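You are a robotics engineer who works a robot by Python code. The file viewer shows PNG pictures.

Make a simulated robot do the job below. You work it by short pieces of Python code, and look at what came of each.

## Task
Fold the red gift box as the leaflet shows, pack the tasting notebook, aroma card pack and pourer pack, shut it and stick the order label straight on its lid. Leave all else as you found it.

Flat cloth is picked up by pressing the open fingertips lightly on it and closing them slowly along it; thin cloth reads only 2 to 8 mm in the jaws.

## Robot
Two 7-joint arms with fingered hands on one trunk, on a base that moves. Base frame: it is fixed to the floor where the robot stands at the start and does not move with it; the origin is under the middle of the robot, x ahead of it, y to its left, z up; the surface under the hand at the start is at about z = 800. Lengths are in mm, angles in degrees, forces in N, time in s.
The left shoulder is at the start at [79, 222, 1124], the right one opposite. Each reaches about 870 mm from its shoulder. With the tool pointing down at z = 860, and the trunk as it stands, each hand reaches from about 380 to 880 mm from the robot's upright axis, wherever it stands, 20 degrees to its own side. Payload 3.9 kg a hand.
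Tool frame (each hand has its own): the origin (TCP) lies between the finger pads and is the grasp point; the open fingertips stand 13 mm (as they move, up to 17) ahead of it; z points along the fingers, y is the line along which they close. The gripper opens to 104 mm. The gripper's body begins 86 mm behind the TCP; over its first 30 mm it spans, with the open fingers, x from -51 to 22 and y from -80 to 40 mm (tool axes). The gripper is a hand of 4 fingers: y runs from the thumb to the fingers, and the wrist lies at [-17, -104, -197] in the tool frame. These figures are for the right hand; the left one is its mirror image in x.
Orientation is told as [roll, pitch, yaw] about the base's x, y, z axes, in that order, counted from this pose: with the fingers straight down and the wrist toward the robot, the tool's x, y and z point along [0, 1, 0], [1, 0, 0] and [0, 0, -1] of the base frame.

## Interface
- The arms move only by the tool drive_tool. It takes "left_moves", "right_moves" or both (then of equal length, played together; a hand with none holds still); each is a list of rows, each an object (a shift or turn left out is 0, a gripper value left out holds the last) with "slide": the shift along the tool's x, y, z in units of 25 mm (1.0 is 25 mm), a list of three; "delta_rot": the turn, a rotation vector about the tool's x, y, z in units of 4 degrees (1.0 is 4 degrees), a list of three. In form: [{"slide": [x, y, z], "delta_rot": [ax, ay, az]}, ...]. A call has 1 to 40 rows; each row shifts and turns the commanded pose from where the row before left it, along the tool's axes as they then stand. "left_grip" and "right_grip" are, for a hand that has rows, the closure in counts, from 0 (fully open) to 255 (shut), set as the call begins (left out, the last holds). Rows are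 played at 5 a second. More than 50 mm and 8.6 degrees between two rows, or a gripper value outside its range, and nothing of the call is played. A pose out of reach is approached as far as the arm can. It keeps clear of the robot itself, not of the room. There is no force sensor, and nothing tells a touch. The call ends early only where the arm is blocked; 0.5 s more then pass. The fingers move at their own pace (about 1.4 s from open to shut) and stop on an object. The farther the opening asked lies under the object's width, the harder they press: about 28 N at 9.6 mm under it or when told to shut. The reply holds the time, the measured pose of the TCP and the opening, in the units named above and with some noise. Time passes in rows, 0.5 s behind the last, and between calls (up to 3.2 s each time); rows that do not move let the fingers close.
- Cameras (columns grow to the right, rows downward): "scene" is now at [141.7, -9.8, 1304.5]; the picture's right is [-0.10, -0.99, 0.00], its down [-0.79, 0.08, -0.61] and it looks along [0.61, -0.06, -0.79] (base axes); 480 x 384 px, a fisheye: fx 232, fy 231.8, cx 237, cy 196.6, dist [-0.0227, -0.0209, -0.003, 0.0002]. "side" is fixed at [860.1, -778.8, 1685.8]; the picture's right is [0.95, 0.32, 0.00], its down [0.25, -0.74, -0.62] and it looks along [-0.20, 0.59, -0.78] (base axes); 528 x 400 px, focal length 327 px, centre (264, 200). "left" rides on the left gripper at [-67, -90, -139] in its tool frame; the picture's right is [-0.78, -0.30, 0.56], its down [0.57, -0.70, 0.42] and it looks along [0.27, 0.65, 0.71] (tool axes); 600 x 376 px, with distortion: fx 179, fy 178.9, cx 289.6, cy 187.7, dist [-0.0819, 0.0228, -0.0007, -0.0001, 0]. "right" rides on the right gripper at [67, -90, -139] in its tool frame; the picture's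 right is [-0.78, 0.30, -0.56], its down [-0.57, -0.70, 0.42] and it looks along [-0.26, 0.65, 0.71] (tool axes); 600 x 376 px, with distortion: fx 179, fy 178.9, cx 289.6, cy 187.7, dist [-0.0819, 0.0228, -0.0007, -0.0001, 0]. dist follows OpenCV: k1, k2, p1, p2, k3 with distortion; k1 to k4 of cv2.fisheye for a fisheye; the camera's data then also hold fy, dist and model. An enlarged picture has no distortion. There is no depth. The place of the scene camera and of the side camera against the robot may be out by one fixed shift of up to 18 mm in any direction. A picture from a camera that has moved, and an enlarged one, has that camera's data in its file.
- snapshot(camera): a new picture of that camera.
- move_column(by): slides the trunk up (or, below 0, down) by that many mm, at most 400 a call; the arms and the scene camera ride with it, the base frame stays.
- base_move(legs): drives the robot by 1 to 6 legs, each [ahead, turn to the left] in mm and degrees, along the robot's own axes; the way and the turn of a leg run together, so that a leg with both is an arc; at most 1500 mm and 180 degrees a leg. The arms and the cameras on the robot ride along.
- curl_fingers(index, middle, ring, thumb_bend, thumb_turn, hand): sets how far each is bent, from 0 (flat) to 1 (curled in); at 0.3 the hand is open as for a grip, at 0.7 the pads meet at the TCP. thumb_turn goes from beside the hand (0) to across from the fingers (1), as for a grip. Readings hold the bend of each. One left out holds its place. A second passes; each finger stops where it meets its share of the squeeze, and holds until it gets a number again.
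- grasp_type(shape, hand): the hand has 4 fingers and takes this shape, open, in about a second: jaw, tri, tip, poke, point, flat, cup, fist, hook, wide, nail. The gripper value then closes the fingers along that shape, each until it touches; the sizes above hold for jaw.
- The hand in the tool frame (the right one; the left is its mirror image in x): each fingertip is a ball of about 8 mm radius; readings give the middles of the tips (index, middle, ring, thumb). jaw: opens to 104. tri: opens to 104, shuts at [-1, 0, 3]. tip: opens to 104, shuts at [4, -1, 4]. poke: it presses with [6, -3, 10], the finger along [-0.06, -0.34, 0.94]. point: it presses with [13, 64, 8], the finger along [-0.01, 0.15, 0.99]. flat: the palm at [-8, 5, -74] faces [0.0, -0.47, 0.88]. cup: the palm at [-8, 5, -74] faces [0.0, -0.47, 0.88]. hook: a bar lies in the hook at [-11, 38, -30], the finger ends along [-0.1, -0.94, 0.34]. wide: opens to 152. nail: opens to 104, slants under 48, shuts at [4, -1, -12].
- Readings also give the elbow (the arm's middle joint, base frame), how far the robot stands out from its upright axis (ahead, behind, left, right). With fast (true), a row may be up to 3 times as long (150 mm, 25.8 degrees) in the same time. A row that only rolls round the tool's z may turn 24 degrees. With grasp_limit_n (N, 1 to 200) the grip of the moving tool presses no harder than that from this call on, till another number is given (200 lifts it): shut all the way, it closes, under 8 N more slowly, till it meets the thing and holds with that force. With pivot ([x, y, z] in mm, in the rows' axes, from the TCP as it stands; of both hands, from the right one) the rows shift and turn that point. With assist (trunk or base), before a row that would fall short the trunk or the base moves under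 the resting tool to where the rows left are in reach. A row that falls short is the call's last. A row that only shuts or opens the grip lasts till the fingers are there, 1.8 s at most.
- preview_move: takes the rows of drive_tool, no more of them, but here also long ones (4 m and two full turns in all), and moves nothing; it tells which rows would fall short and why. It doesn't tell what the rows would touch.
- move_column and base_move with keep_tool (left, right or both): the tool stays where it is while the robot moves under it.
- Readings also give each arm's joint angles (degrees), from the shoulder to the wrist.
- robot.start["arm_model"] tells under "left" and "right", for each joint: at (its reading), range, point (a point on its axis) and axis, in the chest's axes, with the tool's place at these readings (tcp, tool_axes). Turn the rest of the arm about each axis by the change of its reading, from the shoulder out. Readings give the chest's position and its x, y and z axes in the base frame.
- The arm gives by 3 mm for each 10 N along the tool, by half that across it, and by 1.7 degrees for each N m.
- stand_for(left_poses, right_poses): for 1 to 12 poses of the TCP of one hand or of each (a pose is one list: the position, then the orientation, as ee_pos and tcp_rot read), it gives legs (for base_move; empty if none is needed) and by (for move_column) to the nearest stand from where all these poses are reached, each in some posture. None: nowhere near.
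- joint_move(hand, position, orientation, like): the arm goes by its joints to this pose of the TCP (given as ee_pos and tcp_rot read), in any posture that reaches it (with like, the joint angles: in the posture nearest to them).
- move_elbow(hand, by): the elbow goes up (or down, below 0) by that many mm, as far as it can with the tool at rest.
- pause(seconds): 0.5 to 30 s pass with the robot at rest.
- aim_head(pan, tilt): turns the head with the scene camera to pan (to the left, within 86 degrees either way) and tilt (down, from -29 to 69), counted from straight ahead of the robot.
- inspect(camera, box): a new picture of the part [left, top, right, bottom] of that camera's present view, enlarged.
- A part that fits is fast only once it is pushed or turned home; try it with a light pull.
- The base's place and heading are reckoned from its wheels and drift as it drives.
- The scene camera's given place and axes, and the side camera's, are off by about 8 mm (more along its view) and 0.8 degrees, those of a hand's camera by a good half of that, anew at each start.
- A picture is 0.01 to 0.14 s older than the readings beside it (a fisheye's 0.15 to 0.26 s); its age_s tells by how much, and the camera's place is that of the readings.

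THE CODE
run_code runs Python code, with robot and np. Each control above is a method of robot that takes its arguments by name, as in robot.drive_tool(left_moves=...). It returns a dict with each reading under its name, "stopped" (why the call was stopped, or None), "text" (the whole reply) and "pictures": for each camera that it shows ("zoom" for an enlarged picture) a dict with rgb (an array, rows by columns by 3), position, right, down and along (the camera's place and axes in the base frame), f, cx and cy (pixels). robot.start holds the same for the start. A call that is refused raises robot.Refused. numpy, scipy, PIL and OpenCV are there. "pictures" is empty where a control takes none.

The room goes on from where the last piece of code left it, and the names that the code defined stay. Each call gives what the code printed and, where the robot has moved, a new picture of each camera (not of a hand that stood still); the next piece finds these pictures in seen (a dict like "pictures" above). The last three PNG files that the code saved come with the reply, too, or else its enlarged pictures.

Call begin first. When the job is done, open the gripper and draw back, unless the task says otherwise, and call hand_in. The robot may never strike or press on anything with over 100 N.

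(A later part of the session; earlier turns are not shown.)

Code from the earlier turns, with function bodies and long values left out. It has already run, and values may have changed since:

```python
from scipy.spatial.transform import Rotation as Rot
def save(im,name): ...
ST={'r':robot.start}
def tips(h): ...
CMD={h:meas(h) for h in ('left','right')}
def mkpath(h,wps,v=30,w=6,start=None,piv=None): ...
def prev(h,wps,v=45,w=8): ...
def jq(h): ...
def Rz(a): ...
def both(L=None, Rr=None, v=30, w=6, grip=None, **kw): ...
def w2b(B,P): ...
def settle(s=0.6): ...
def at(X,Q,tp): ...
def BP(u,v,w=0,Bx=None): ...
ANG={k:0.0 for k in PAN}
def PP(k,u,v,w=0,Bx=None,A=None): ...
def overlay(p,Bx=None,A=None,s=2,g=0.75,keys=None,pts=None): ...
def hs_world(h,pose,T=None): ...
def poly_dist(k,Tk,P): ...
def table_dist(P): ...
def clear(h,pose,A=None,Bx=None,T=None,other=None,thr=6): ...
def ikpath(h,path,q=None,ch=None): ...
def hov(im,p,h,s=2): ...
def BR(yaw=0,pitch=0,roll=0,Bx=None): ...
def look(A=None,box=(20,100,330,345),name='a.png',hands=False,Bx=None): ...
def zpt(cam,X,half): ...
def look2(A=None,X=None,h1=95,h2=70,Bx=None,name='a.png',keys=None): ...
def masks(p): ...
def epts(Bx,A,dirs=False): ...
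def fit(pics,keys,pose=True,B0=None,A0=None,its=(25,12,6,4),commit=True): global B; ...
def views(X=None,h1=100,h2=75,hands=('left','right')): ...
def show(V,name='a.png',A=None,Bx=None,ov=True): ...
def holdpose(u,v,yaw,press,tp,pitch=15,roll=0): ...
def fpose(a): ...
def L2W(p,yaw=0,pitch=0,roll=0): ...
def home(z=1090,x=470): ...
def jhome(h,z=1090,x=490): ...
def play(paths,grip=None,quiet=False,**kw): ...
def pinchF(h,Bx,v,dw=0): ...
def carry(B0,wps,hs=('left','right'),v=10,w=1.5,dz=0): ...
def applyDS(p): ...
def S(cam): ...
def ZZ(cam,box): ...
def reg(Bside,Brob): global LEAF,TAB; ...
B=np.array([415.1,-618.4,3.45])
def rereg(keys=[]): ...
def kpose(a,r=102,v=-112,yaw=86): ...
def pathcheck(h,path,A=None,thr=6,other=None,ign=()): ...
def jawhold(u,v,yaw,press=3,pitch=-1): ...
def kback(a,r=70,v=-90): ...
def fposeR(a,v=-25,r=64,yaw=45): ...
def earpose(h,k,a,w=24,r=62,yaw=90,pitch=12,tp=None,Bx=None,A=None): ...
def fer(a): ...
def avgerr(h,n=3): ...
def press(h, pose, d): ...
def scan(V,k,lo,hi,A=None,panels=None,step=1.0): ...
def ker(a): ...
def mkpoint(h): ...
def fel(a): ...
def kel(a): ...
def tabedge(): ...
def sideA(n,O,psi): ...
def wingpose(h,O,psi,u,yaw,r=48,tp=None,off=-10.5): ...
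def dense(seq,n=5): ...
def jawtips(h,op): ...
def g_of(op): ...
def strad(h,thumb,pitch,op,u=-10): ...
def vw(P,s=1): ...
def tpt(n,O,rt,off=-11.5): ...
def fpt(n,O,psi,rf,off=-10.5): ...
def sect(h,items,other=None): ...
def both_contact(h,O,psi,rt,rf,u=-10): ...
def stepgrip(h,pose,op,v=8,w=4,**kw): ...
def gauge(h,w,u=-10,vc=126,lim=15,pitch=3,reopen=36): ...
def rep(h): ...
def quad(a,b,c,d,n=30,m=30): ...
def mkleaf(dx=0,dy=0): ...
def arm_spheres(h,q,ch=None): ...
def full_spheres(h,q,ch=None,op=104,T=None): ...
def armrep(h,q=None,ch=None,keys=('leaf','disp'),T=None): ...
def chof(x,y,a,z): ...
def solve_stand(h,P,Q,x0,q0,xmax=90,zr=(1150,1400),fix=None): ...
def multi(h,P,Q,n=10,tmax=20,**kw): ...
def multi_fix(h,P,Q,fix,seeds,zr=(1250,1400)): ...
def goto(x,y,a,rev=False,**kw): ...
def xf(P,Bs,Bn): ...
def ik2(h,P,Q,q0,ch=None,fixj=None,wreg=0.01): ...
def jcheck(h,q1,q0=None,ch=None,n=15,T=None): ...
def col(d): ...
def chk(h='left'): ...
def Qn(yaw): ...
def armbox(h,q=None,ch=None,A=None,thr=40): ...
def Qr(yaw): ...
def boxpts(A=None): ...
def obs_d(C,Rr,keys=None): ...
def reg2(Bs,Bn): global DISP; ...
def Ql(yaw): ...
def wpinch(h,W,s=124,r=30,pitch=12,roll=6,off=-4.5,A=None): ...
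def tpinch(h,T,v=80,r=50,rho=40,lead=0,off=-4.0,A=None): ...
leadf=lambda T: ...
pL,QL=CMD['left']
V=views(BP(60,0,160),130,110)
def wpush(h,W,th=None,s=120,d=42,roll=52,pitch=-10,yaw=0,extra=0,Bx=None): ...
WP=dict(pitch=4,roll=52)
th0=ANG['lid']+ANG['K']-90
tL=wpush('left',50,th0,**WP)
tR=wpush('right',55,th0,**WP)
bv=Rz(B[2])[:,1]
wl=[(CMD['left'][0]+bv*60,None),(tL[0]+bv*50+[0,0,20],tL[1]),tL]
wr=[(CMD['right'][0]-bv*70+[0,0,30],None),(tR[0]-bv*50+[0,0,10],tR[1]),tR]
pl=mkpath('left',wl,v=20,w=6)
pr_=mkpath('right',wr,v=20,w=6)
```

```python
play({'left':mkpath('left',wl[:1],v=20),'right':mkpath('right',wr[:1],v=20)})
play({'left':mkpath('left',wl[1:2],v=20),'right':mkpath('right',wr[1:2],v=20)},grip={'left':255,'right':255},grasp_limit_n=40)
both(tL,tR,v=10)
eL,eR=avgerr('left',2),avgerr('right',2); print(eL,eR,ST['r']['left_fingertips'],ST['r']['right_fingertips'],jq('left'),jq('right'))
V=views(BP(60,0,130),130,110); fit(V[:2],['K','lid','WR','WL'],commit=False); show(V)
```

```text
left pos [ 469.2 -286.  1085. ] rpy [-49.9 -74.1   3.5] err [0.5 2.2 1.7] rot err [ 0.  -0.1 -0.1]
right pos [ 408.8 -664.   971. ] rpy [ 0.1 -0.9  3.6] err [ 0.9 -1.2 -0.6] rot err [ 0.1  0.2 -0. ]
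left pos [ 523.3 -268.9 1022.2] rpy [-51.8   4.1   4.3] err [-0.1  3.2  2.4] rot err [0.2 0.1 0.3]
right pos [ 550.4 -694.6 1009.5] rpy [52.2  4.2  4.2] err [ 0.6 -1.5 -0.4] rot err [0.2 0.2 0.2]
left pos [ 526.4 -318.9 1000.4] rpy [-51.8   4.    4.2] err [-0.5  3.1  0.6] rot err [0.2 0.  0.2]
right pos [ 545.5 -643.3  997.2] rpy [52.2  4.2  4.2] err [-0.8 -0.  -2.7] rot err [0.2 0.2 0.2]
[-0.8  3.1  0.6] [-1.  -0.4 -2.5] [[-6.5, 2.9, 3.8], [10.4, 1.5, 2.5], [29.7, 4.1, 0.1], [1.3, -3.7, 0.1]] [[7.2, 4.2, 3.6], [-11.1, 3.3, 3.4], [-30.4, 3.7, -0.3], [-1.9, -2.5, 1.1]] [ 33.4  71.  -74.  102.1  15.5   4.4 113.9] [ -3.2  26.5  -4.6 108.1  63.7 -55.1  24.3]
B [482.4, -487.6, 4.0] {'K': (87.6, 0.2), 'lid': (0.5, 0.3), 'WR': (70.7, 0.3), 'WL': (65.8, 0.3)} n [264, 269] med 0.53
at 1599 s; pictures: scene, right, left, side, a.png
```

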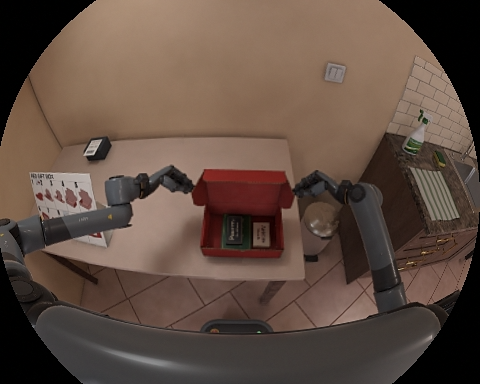

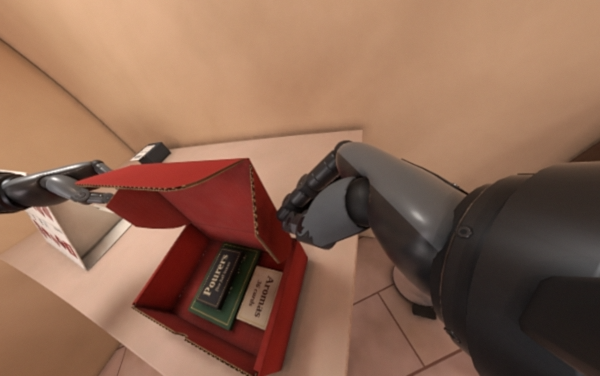

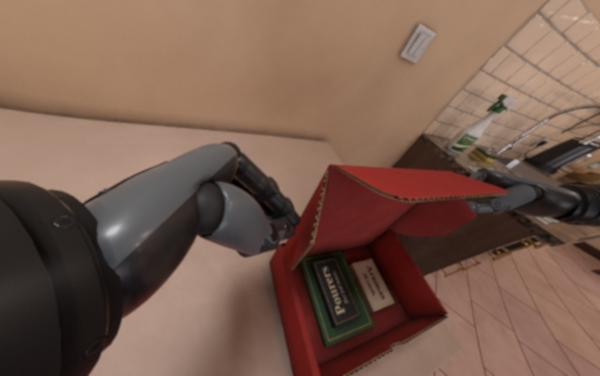

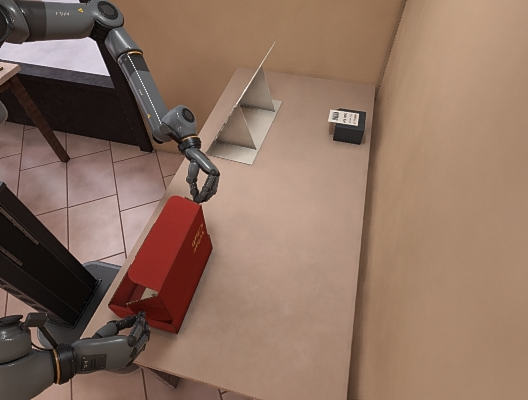

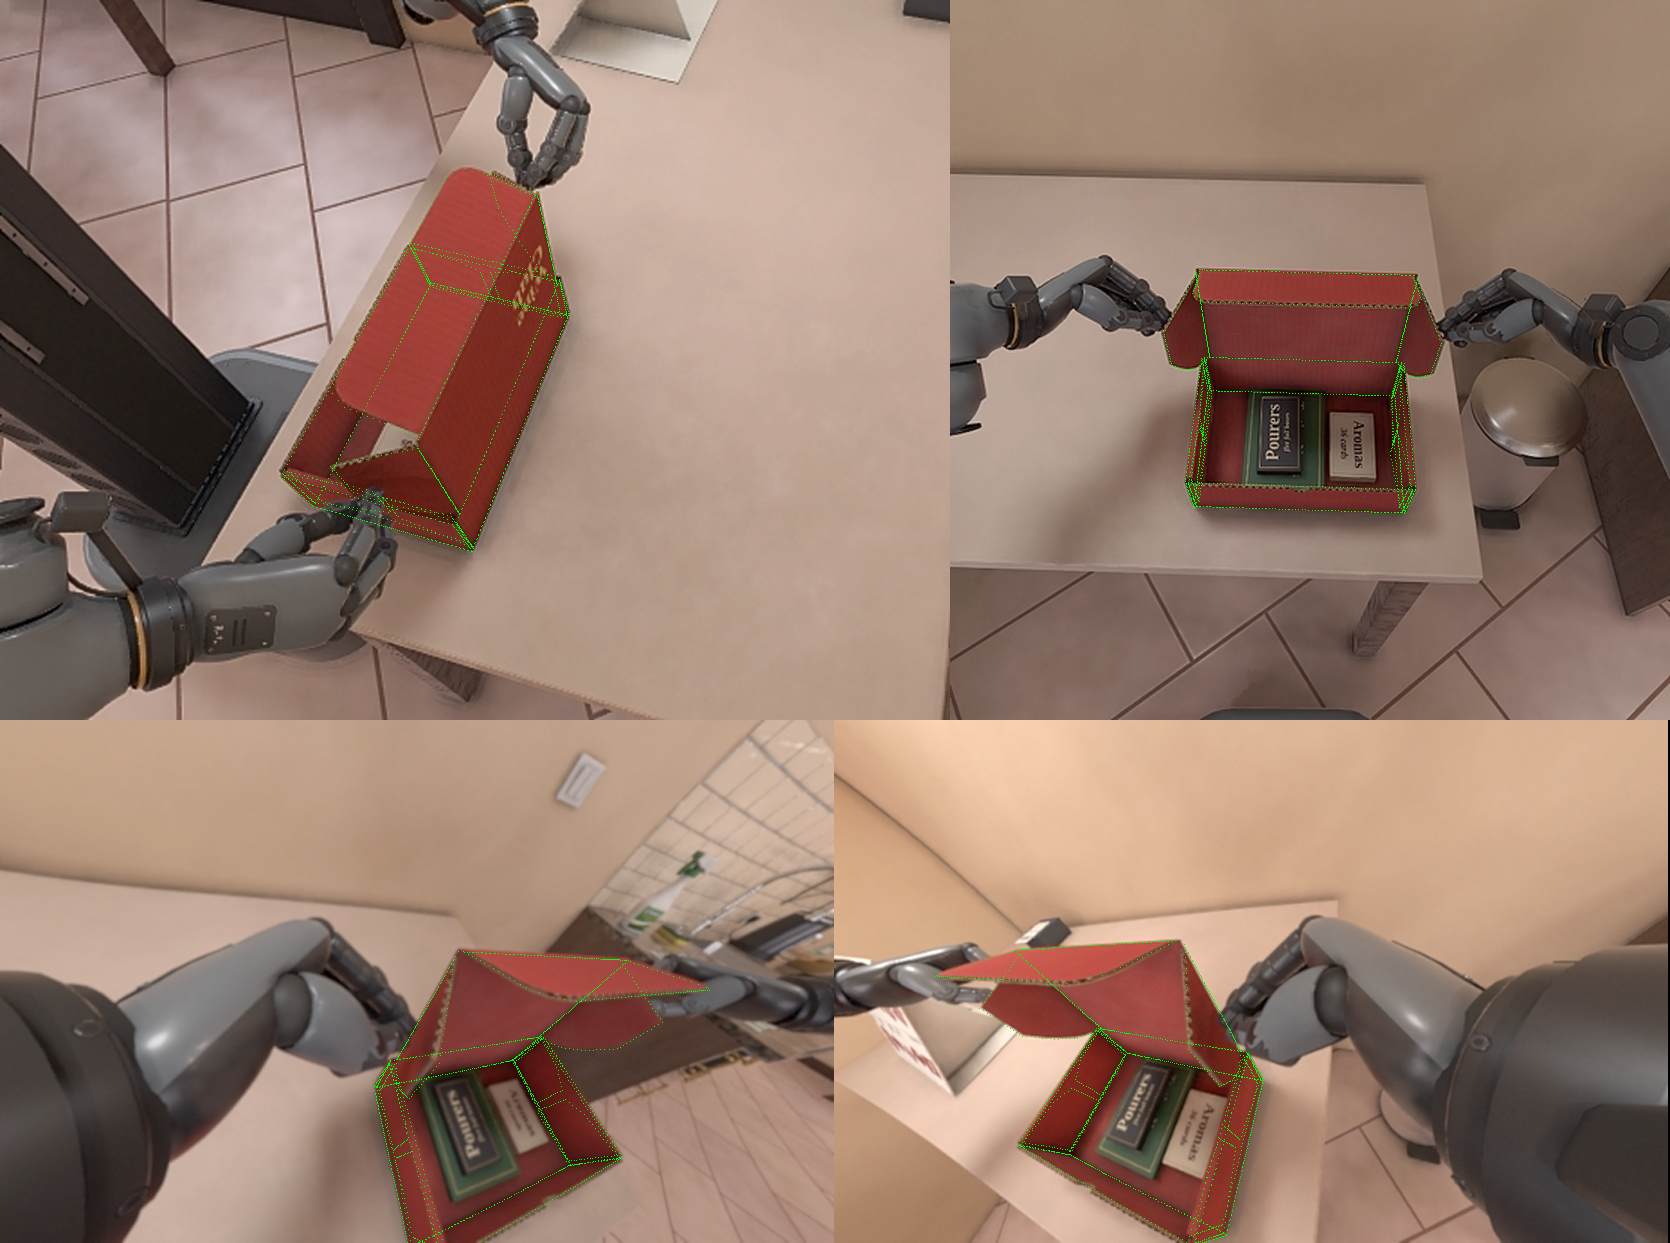

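```python
print(armrep('left'))
EO={'left':np.array([-0.8,3.0,0.8]),'right':np.array([-0.8,-0.6,-2.0])}
def wp(h,W,th,**k):
    p,Q=wpush(h,W,th,**{**WP,'d':39,**k}); return p-EO[h],Q
play({'left':mkpath('left',[wp('left',W,th0) for W in (58,66,72,78,84,90,95)],v=6),'right':mkpath('right',[wp('right',W,th0) for W in (62,70,75,80,85,90,95)],v=6)})
print(avgerr('left',1)-EO['left'],avgerr('right',1)-EO['right'],ST['r']['left_fingertips'],ST['r']['right_fingertips'])
V=views(BP(60,0,130),130,110); b_,a_=fit(V[:2],['K','lid'],A0={'WL':92,'WR':92},commit=False); show(V,A=a_,Bx=b_)
z=zpt('scene',BP(40,0,130),55); save(overlay(z,b_,a_,s=2.6),'b.png')
```

```text
{'leaf': ('wr', 147), 'disp': ('palm', 549), 'box': ('middle1', -5), 'lwall': ('fore', 639), 'bwall': ('palm', 434)}
left pos [ 517.1 -350.4 1001.5] rpy [-51.7   4.    4.1] err [1.4 3.6 2.1] rot err [0.3 0.  0.1]
right pos [ 533.3 -620.3 1002.5] rpy [52.2  4.2  4.1] err [-1.  -2.5  0.3] rot err [0.2 0.2 0.1]
[2.1 0.6 1.3] [ 0.1 -2.5  1.6] [[-6.5, 2.9, 3.8], [10.4, 1.5, 2.5], [29.7, 4.1, 0.1], [0.9, -2.2, 1.4]] [[7.2, 4.2, 3.6], [-11.1, 3.3, 3.4], [-30.4, 3.7, -0.3], [-1.9, -2.5, 1.1]]
B [480.9, -490.7, 3.9] {'K': (88.1, 0.2), 'lid': (1.1, 0.4)} n [212, 250] med 0.52
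at 1602 s; pictures: scene, right, left, side, a.png, b.png
```

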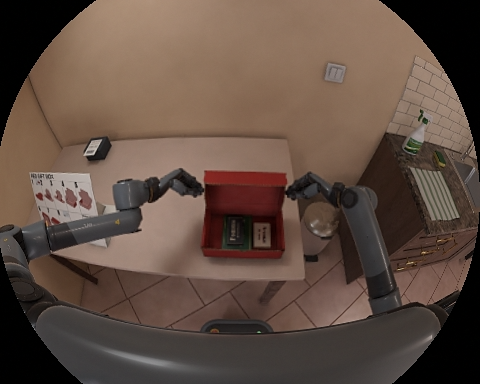

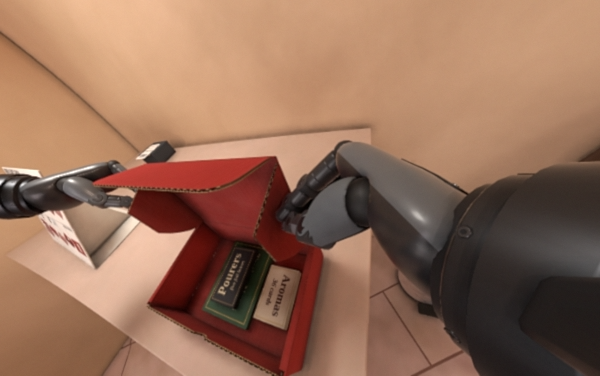

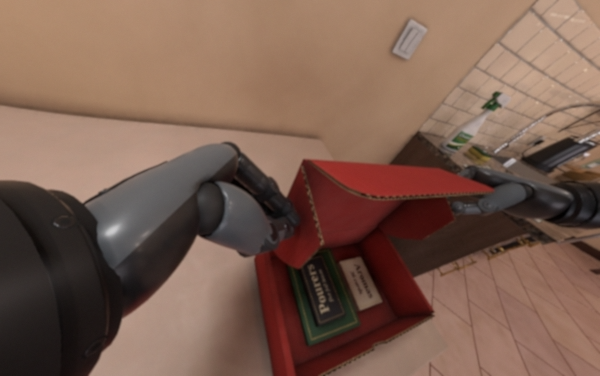

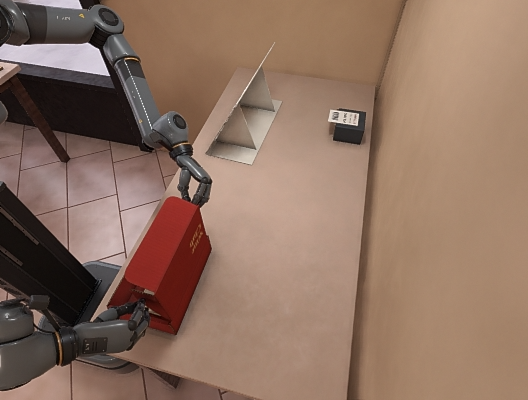

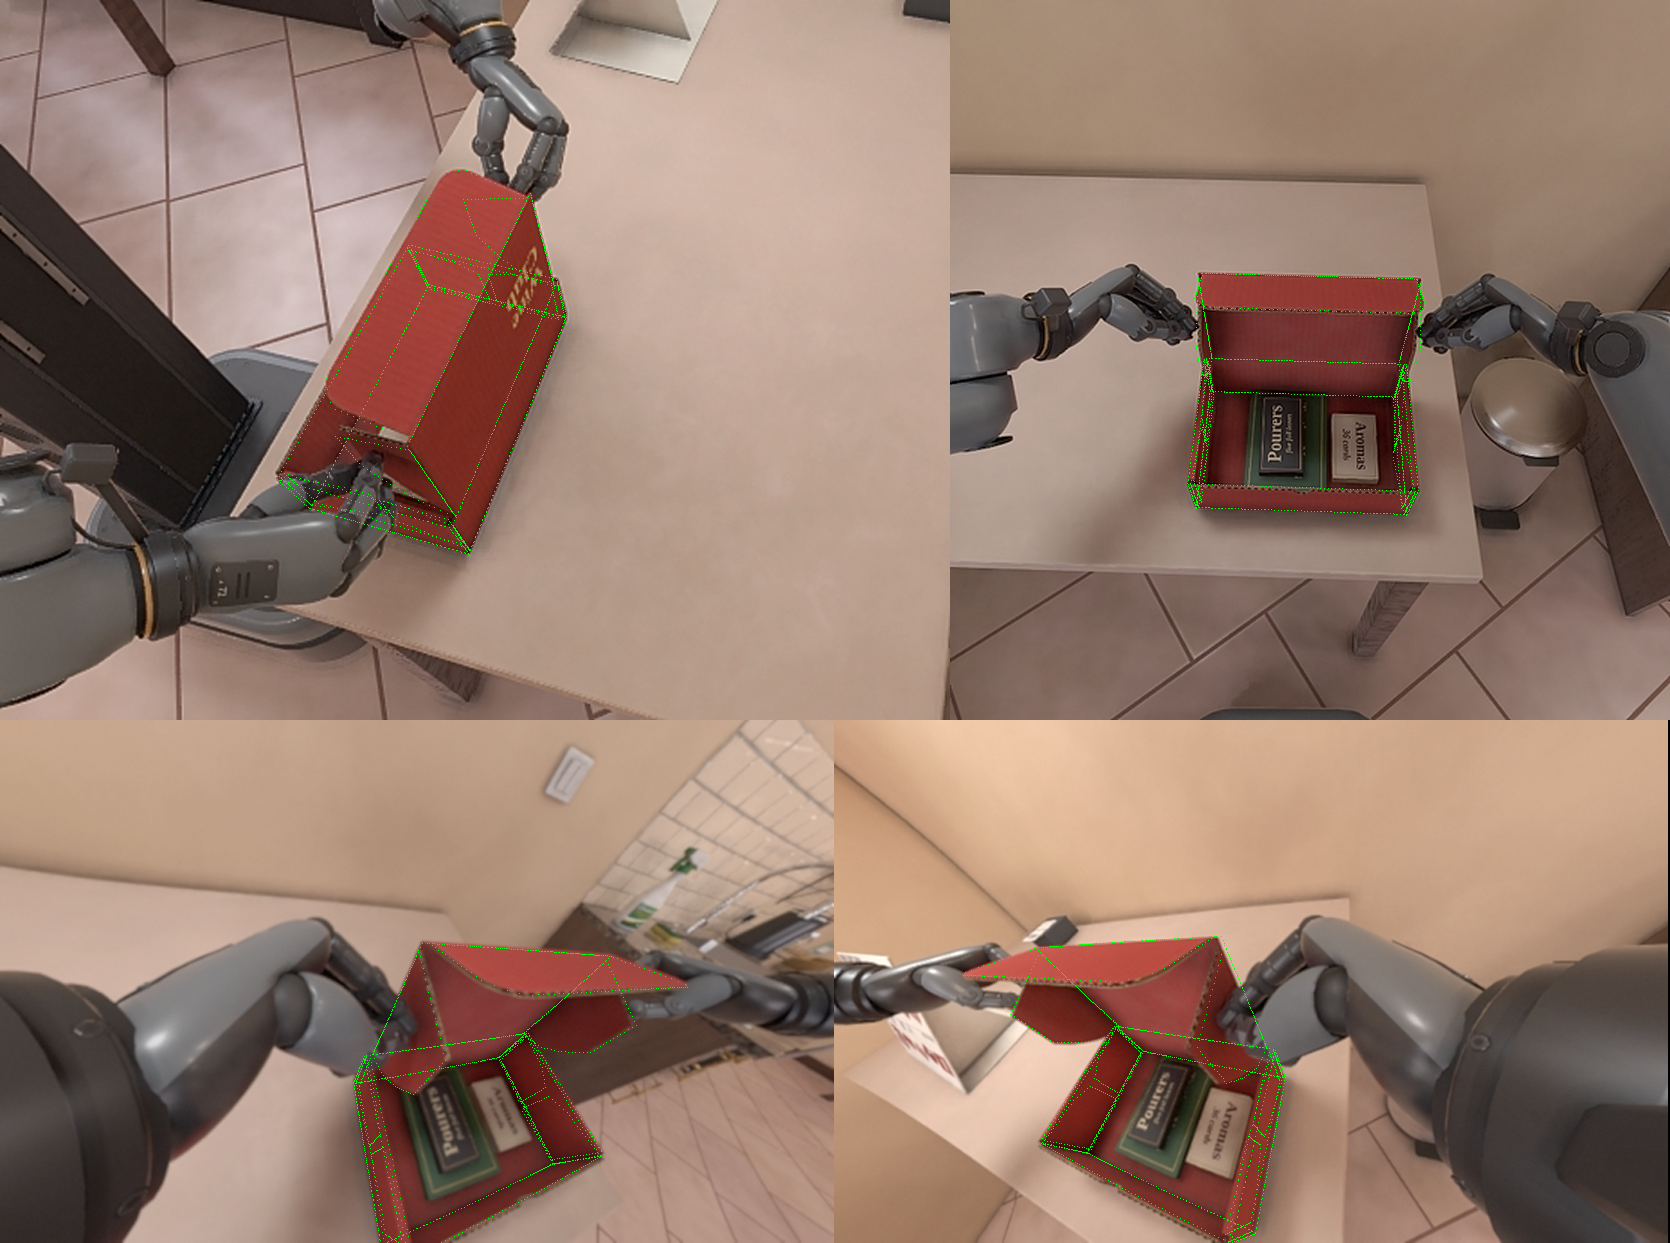

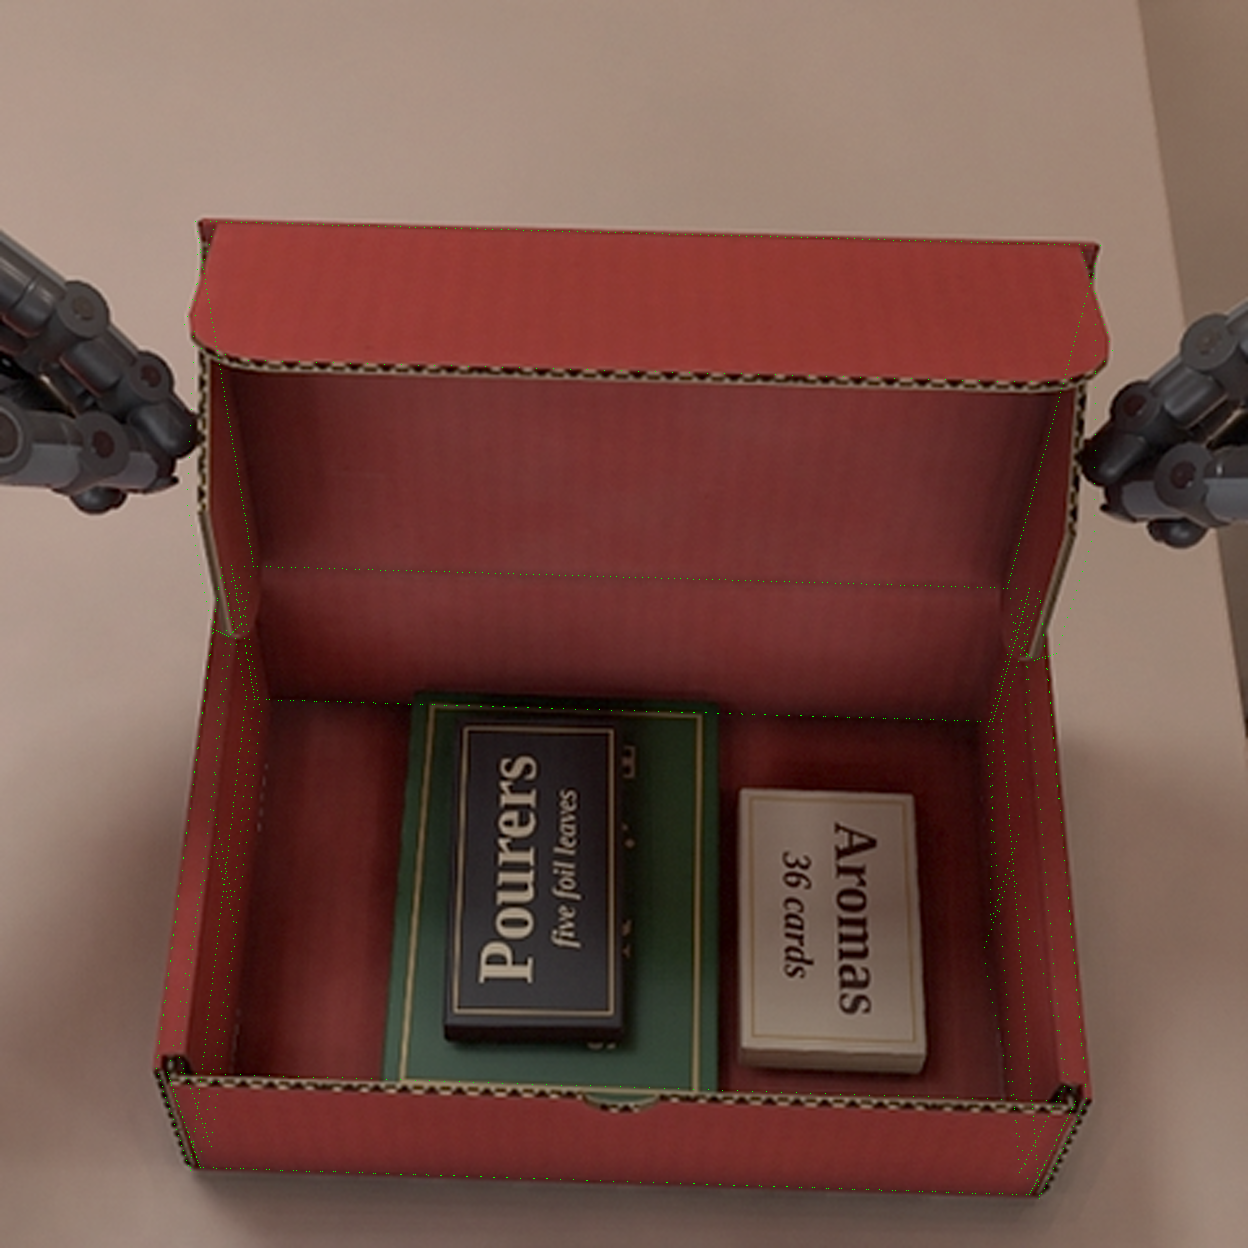

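```python
B=b_.copy(); ANG.update(a_); ANG['WL']=94; ANG['WR']=94
H0=PP('lid',163,0,0); bu,bv=Rz(B[2])[:,0],Rz(B[2])[:,1]
th0=ANG['lid']+ANG['K']-90
S0={h:(CMD[h][0].copy(),CMD[h][1].copy(),tips(h)[0].copy()) for h in ('left','right')}
def swing(h,th,comp=0):
    p,Q,c=S0[h]; r=c-H0; ax=r@bv*bv; rp=r-ax
    Rm=Rot.from_rotvec(-bv*np.radians(th-th0)).as_matrix()
    c2=H0+ax+Rm@rp*(1-comp/np.linalg.norm(rp))
    return p+(c2-c),Q
print(th0,[w2b(S0[h][2]).round(1) for h in S0])
play({h:mkpath(h,[swing(h,th,min(2,(th-th0)*0.4)) for th in np.arange(th0+2,26,3)],v=5) for h in S0})
print(avgerr('left',1)-EO['left'],avgerr('right',1)-EO['right'],ST['r']['left_fingertips'],ST['r']['right_fingertips'])
V=views(BP(40,0,110),120,90); b_,a_=fit(V[:2],['K','lid'],A0={'lid':24},commit=False); show(V,A=a_,Bx=b_)
```

```text
Traceback (most recent call last):
  File "code195", line 10, in <module>
    print(th0,[w2b(S0[h][2]).round(1) for h in S0])
               ~~~^^^^^^^^^^
TypeError: w2b() missing 1 required positional argument: 'P'
at 1602 s; pictures: none, as the robot has not moved
```

```python
wb=lambda P:(np.asarray(P)-[B[0],B[1],801.5])@Rz(B[2])
print(th0,[wb(S0[h][2]).round(1) for h in S0],wb(H0))
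play({h:mkpath(h,[swing(h,th,min(2,(th-th0)*0.4)) for th in np.arange(th0+2,26,3)],v=5) for h in S0})
print(avgerr('left',1)-EO['left'],avgerr('right',1)-EO['right'],ST['r']['left_fingertips'],ST['r']['right_fingertips'])
V=views(BP(40,0,110),120,90); b_,a_=fit(V[:2],['K','lid'],A0={'lid':24},commit=False); show(V,A=a_,Bx=b_)
```

```text
-0.8106836690439394 [array([ 48.7, 130.5, 202.5]), array([  48.1, -126.2,  203.5])] [85.6 -0.  80. ]
left pos [ 467.2 -354.5  969.3] rpy [-51.8   4.1   4.1] err [ 0.   2.8 -0.1] rot err [0.2 0.1 0.1]
right pos [ 485.9 -621.   969.8] rpy [52.2  4.2  4.2] err [ 0.4  0.1 -2. ] rot err [0.2 0.2 0.2]
[ 0.9 -0.  -1. ] [1.5 0.5 0.1] [[-6.5, 2.9, 3.8], [10.4, 1.5, 2.5], [29.7, 4.1, 0.1], [0.9, -2.2, 1.4]] [[7.2, 4.2, 3.6], [-11.1, 3.3, 3.4], [-30.4, 3.7, -0.3], [-1.9, -2.5, 1.1]]
B [480.9, -490.7, 3.8] {'K': (88.4, 0.3), 'lid': (-1.4, 0.4)} n [251, 206] med 0.53
at 1607 s; pictures: scene, right, left, side, a.png
```

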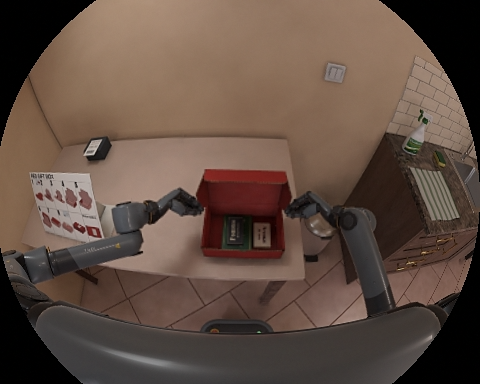

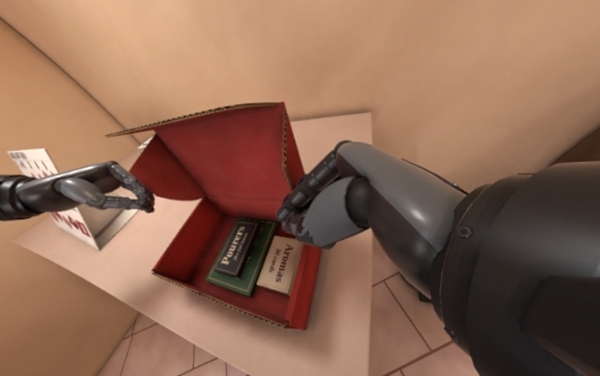

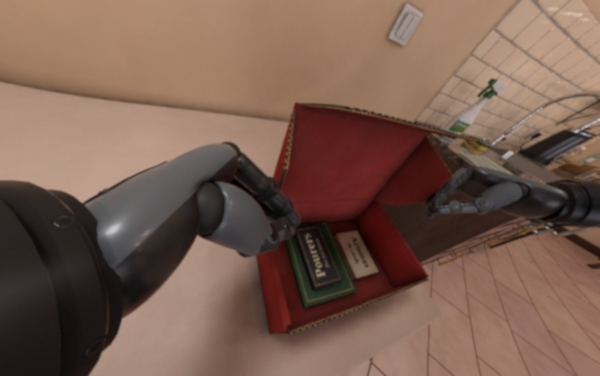

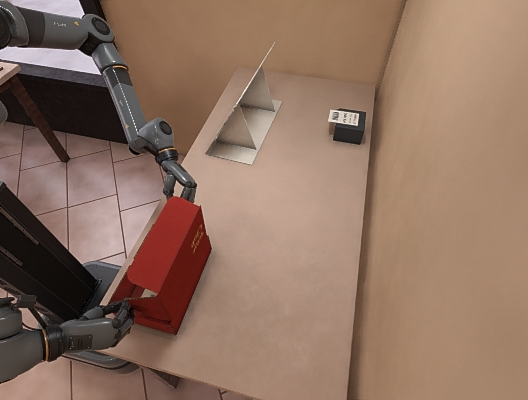

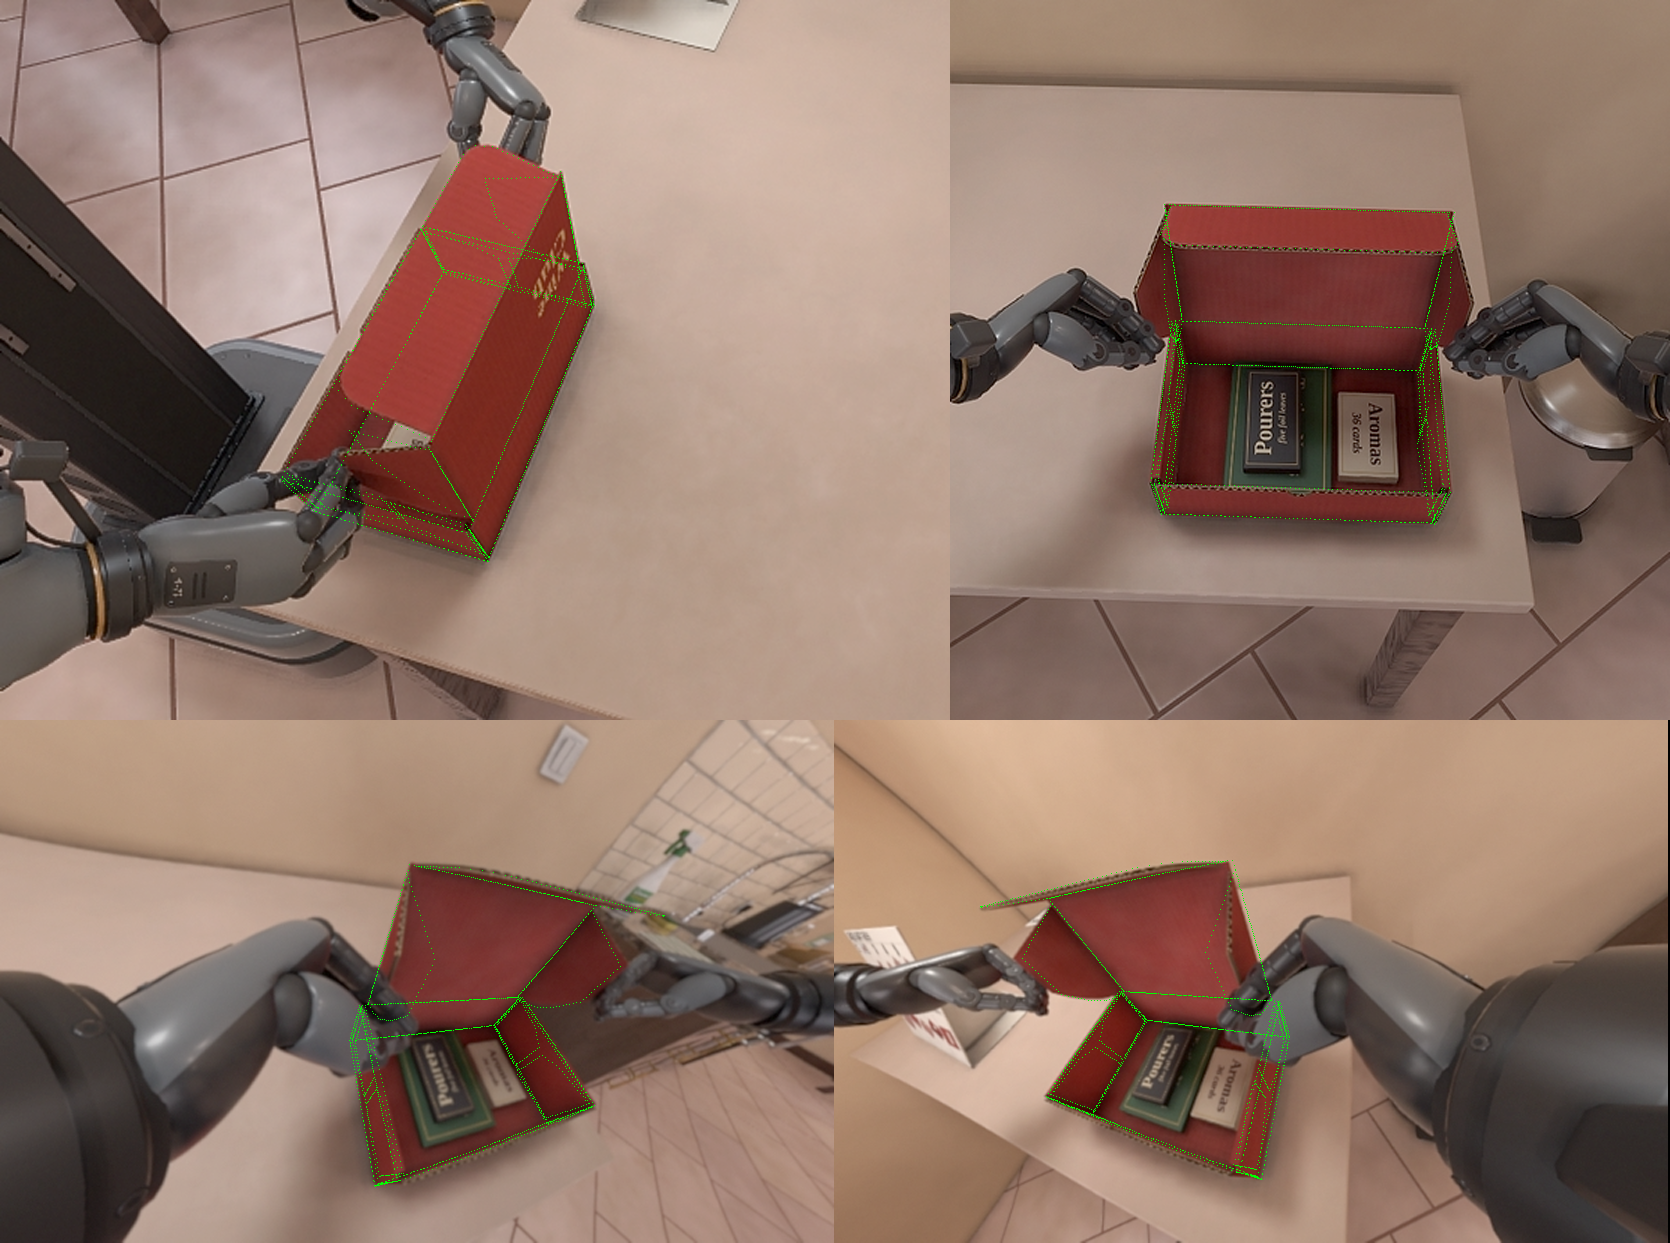

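```python
bv=Rz(B[2])[:,1]
both((CMD['left'][0]+bv*45,None),(CMD['right'][0]-bv*45,None),v=15)
V=views(BP(40,0,110),120,90); b_,a_=fit(V[:2],['K','lid','WL','WR'],A0={'lid':-1,'WL':76,'WR':76})
fit(V[2:],['WL','WR','T'],commit=False)
show(V)
z=zpt('scene',BP(40,0,130),55); save(overlay(z,s=2.6),'b.png')
```

```text
left pos [ 464.3 -310.6  969.8] rpy [-51.9   3.9   4.2] err [0.2 1.8 0.4] rot err [ 0.1 -0.1  0.2]
right pos [ 487.6 -666.9  971.1] rpy [52.3  4.2  4.2] err [-0.9 -0.9 -0.7] rot err [0.3 0.2 0.2]
B [481.0, -490.7, 3.8] {'K': (88.2, 0.2), 'lid': (-1.0, 0.3), 'WL': (72.8, 0.4), 'WR': (76.9, 0.3)} n [278, 249] med 0.52
B [479.8, -490.2, 3.6] {'WL': (71.4, 1.6), 'WR': (149.3, 13.3), 'T': (71.6, 0.1)} n [265, 382] med 1.40
at 1608 s; pictures: scene, right, left, side, a.png, b.png
```

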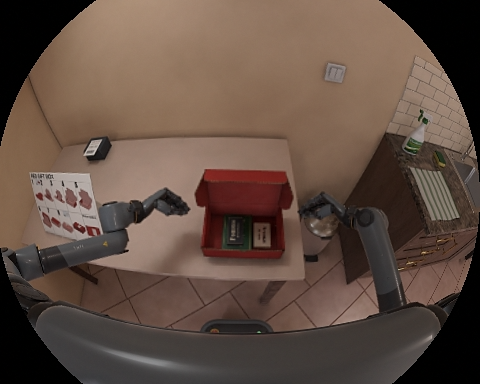

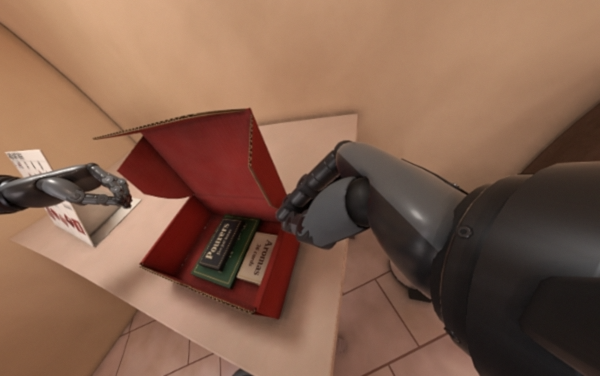

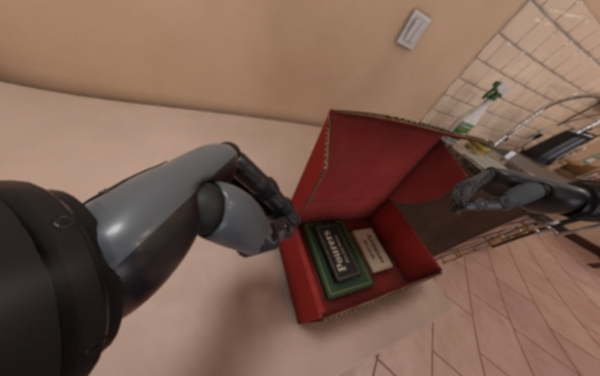

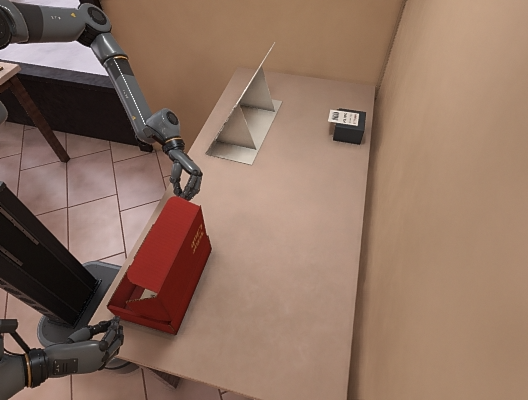

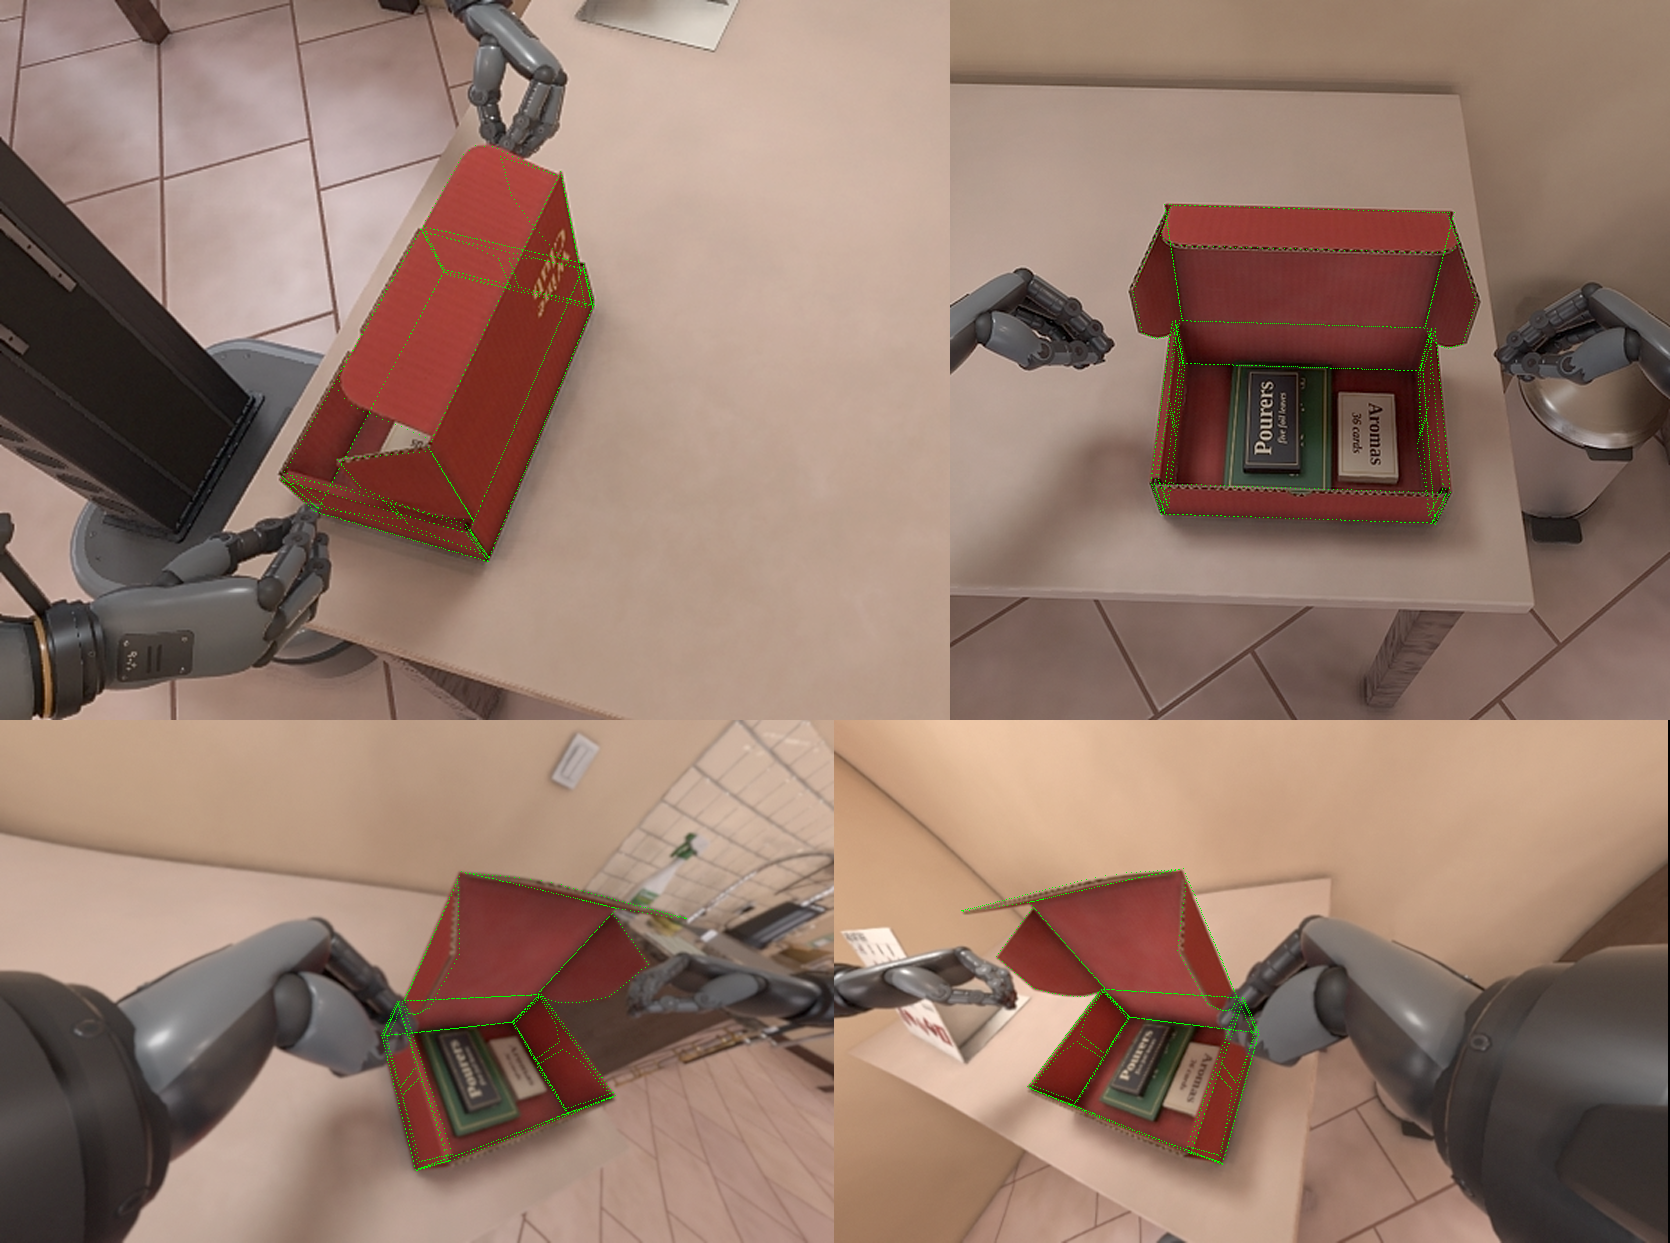

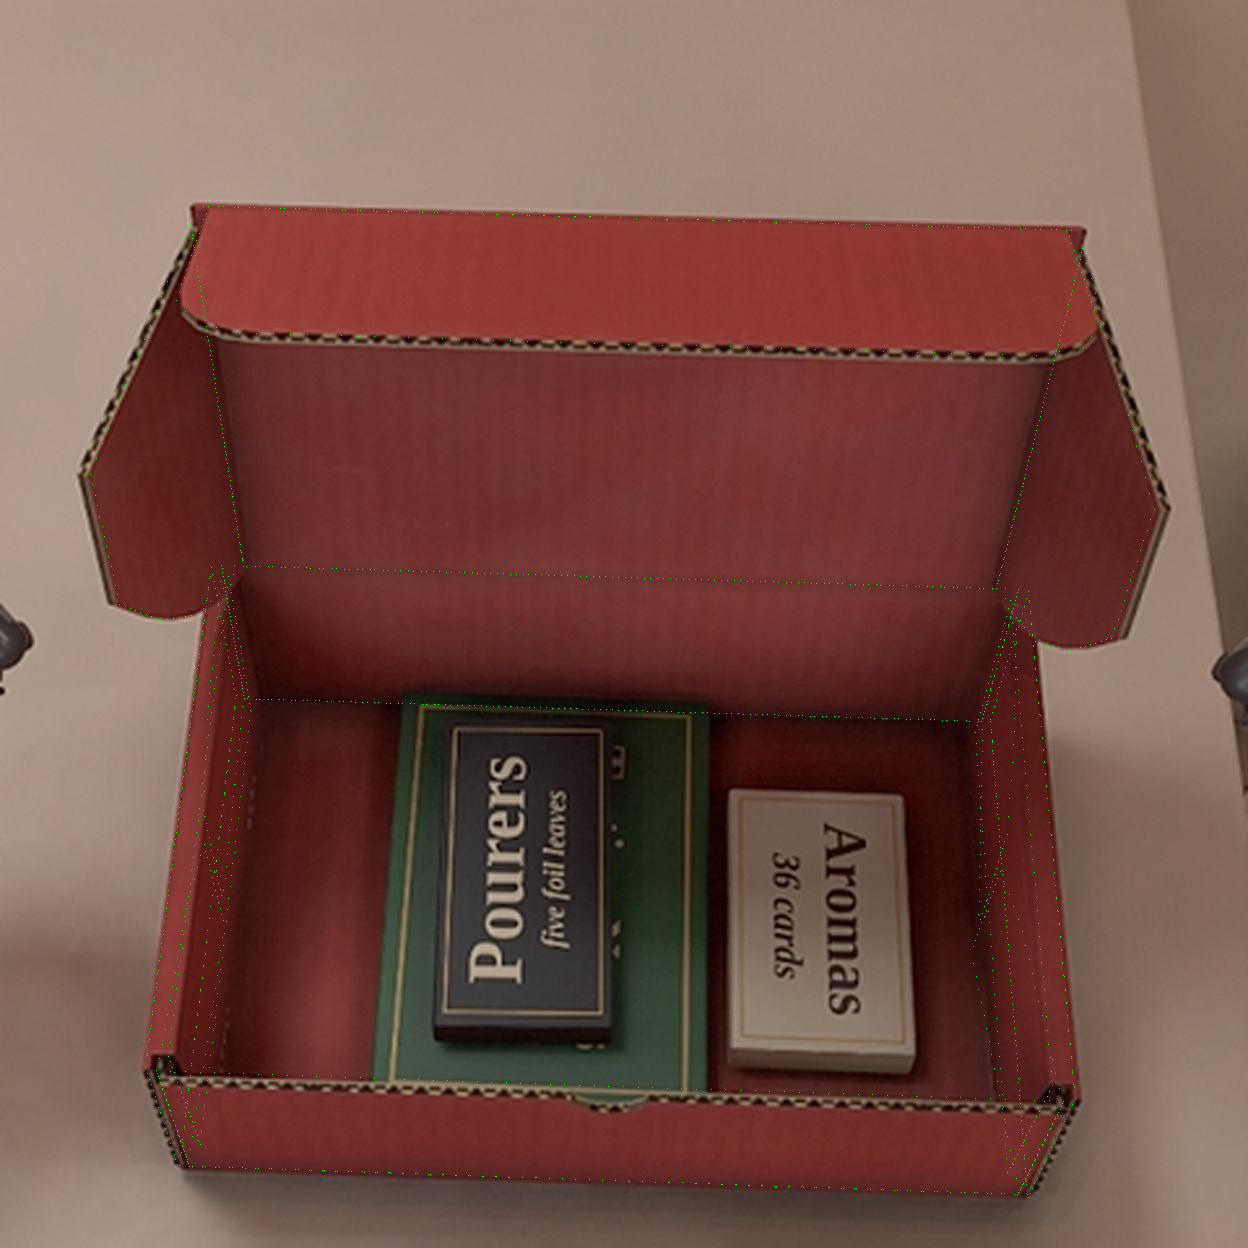

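```python
ANG['T']=69
th0=ANG['lid']+ANG['K']-90
both((wp('left',55,th0)[0]+bv*15,None),(wp('right',58,th0)[0]-bv*15,None),v=12,quiet=True)
play({'left':mkpath('left',[wp('left',W,th0) for W in (58,66,72,78,84,90,94)],v=6),'right':mkpath('right',[wp('right',W,th0) for W in (62,70,75,80,85,90,94)],v=6)})
z=zpt('scene',BP(40,0,130),55); b1,a1=fit([z],['K','lid'],A0={'WL':92,'WR':92},commit=False); im1=overlay(z,b1,a1,s=1.8)
print([wb(tips(h)[0]).round(1) for h in ('left','right')])
settle(30)
play({'left':mkpath('left',[wp('left',W,th0) for W in (85,75,60,52)],v=6),'right':mkpath('right',[wp('right',W,th0) for W in (85,75,60,52)],v=6)})
V=views(BP(40,0,110),120,90); b_,a_=fit(V[:2],['K','lid','WL','WR'],A0={'lid':-1,'WL':80,'WR':82})
z=zpt('scene',BP(40,0,130),55); save(np.hstack([im1,overlay(z,s=1.8)]),'b.png')
```

```text
left pos [ 516.3 -354.9 1000.4] rpy [-52.    4.    4.1] err [0.1 1.5 0.4] rot err [-0.  -0.   0.3]
right pos [ 533.9 -623.9 1001.8] rpy [52.2  4.2  3.6] err [-0.4 -2.3 -1. ] rot err [ 0.2  0.2 -0.3]
B [483.8, -491.8, 3.8] {'K': (92.1, 0.6), 'lid': (-3.4, 1.0)} n [198] med 0.36
[array([ 47.4, 126.1, 201.5]), array([  48.3, -129.2,  203.5])]
left pos [ 529.6 -329.7 1001.7] rpy [-52.   4.   4.] err [0.1 1.1 2.5] rot err [-0.   0.   0.2]
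right pos [ 550.  -646.1 1000.2] rpy [52.2  4.3  3.7] err [-0.9 -0.9 -1.8] rot err [ 0.2  0.3 -0.2]
B [480.2, -491.9, 4.0] {'K': (88.0, 0.2), 'lid': (1.0, 0.3), 'WL': (79.8, 0.3), 'WR': (76.4, 0.3)} n [229, 236] med 0.44
at 1643 s; pictures: scene, right, left, side, b.png
```

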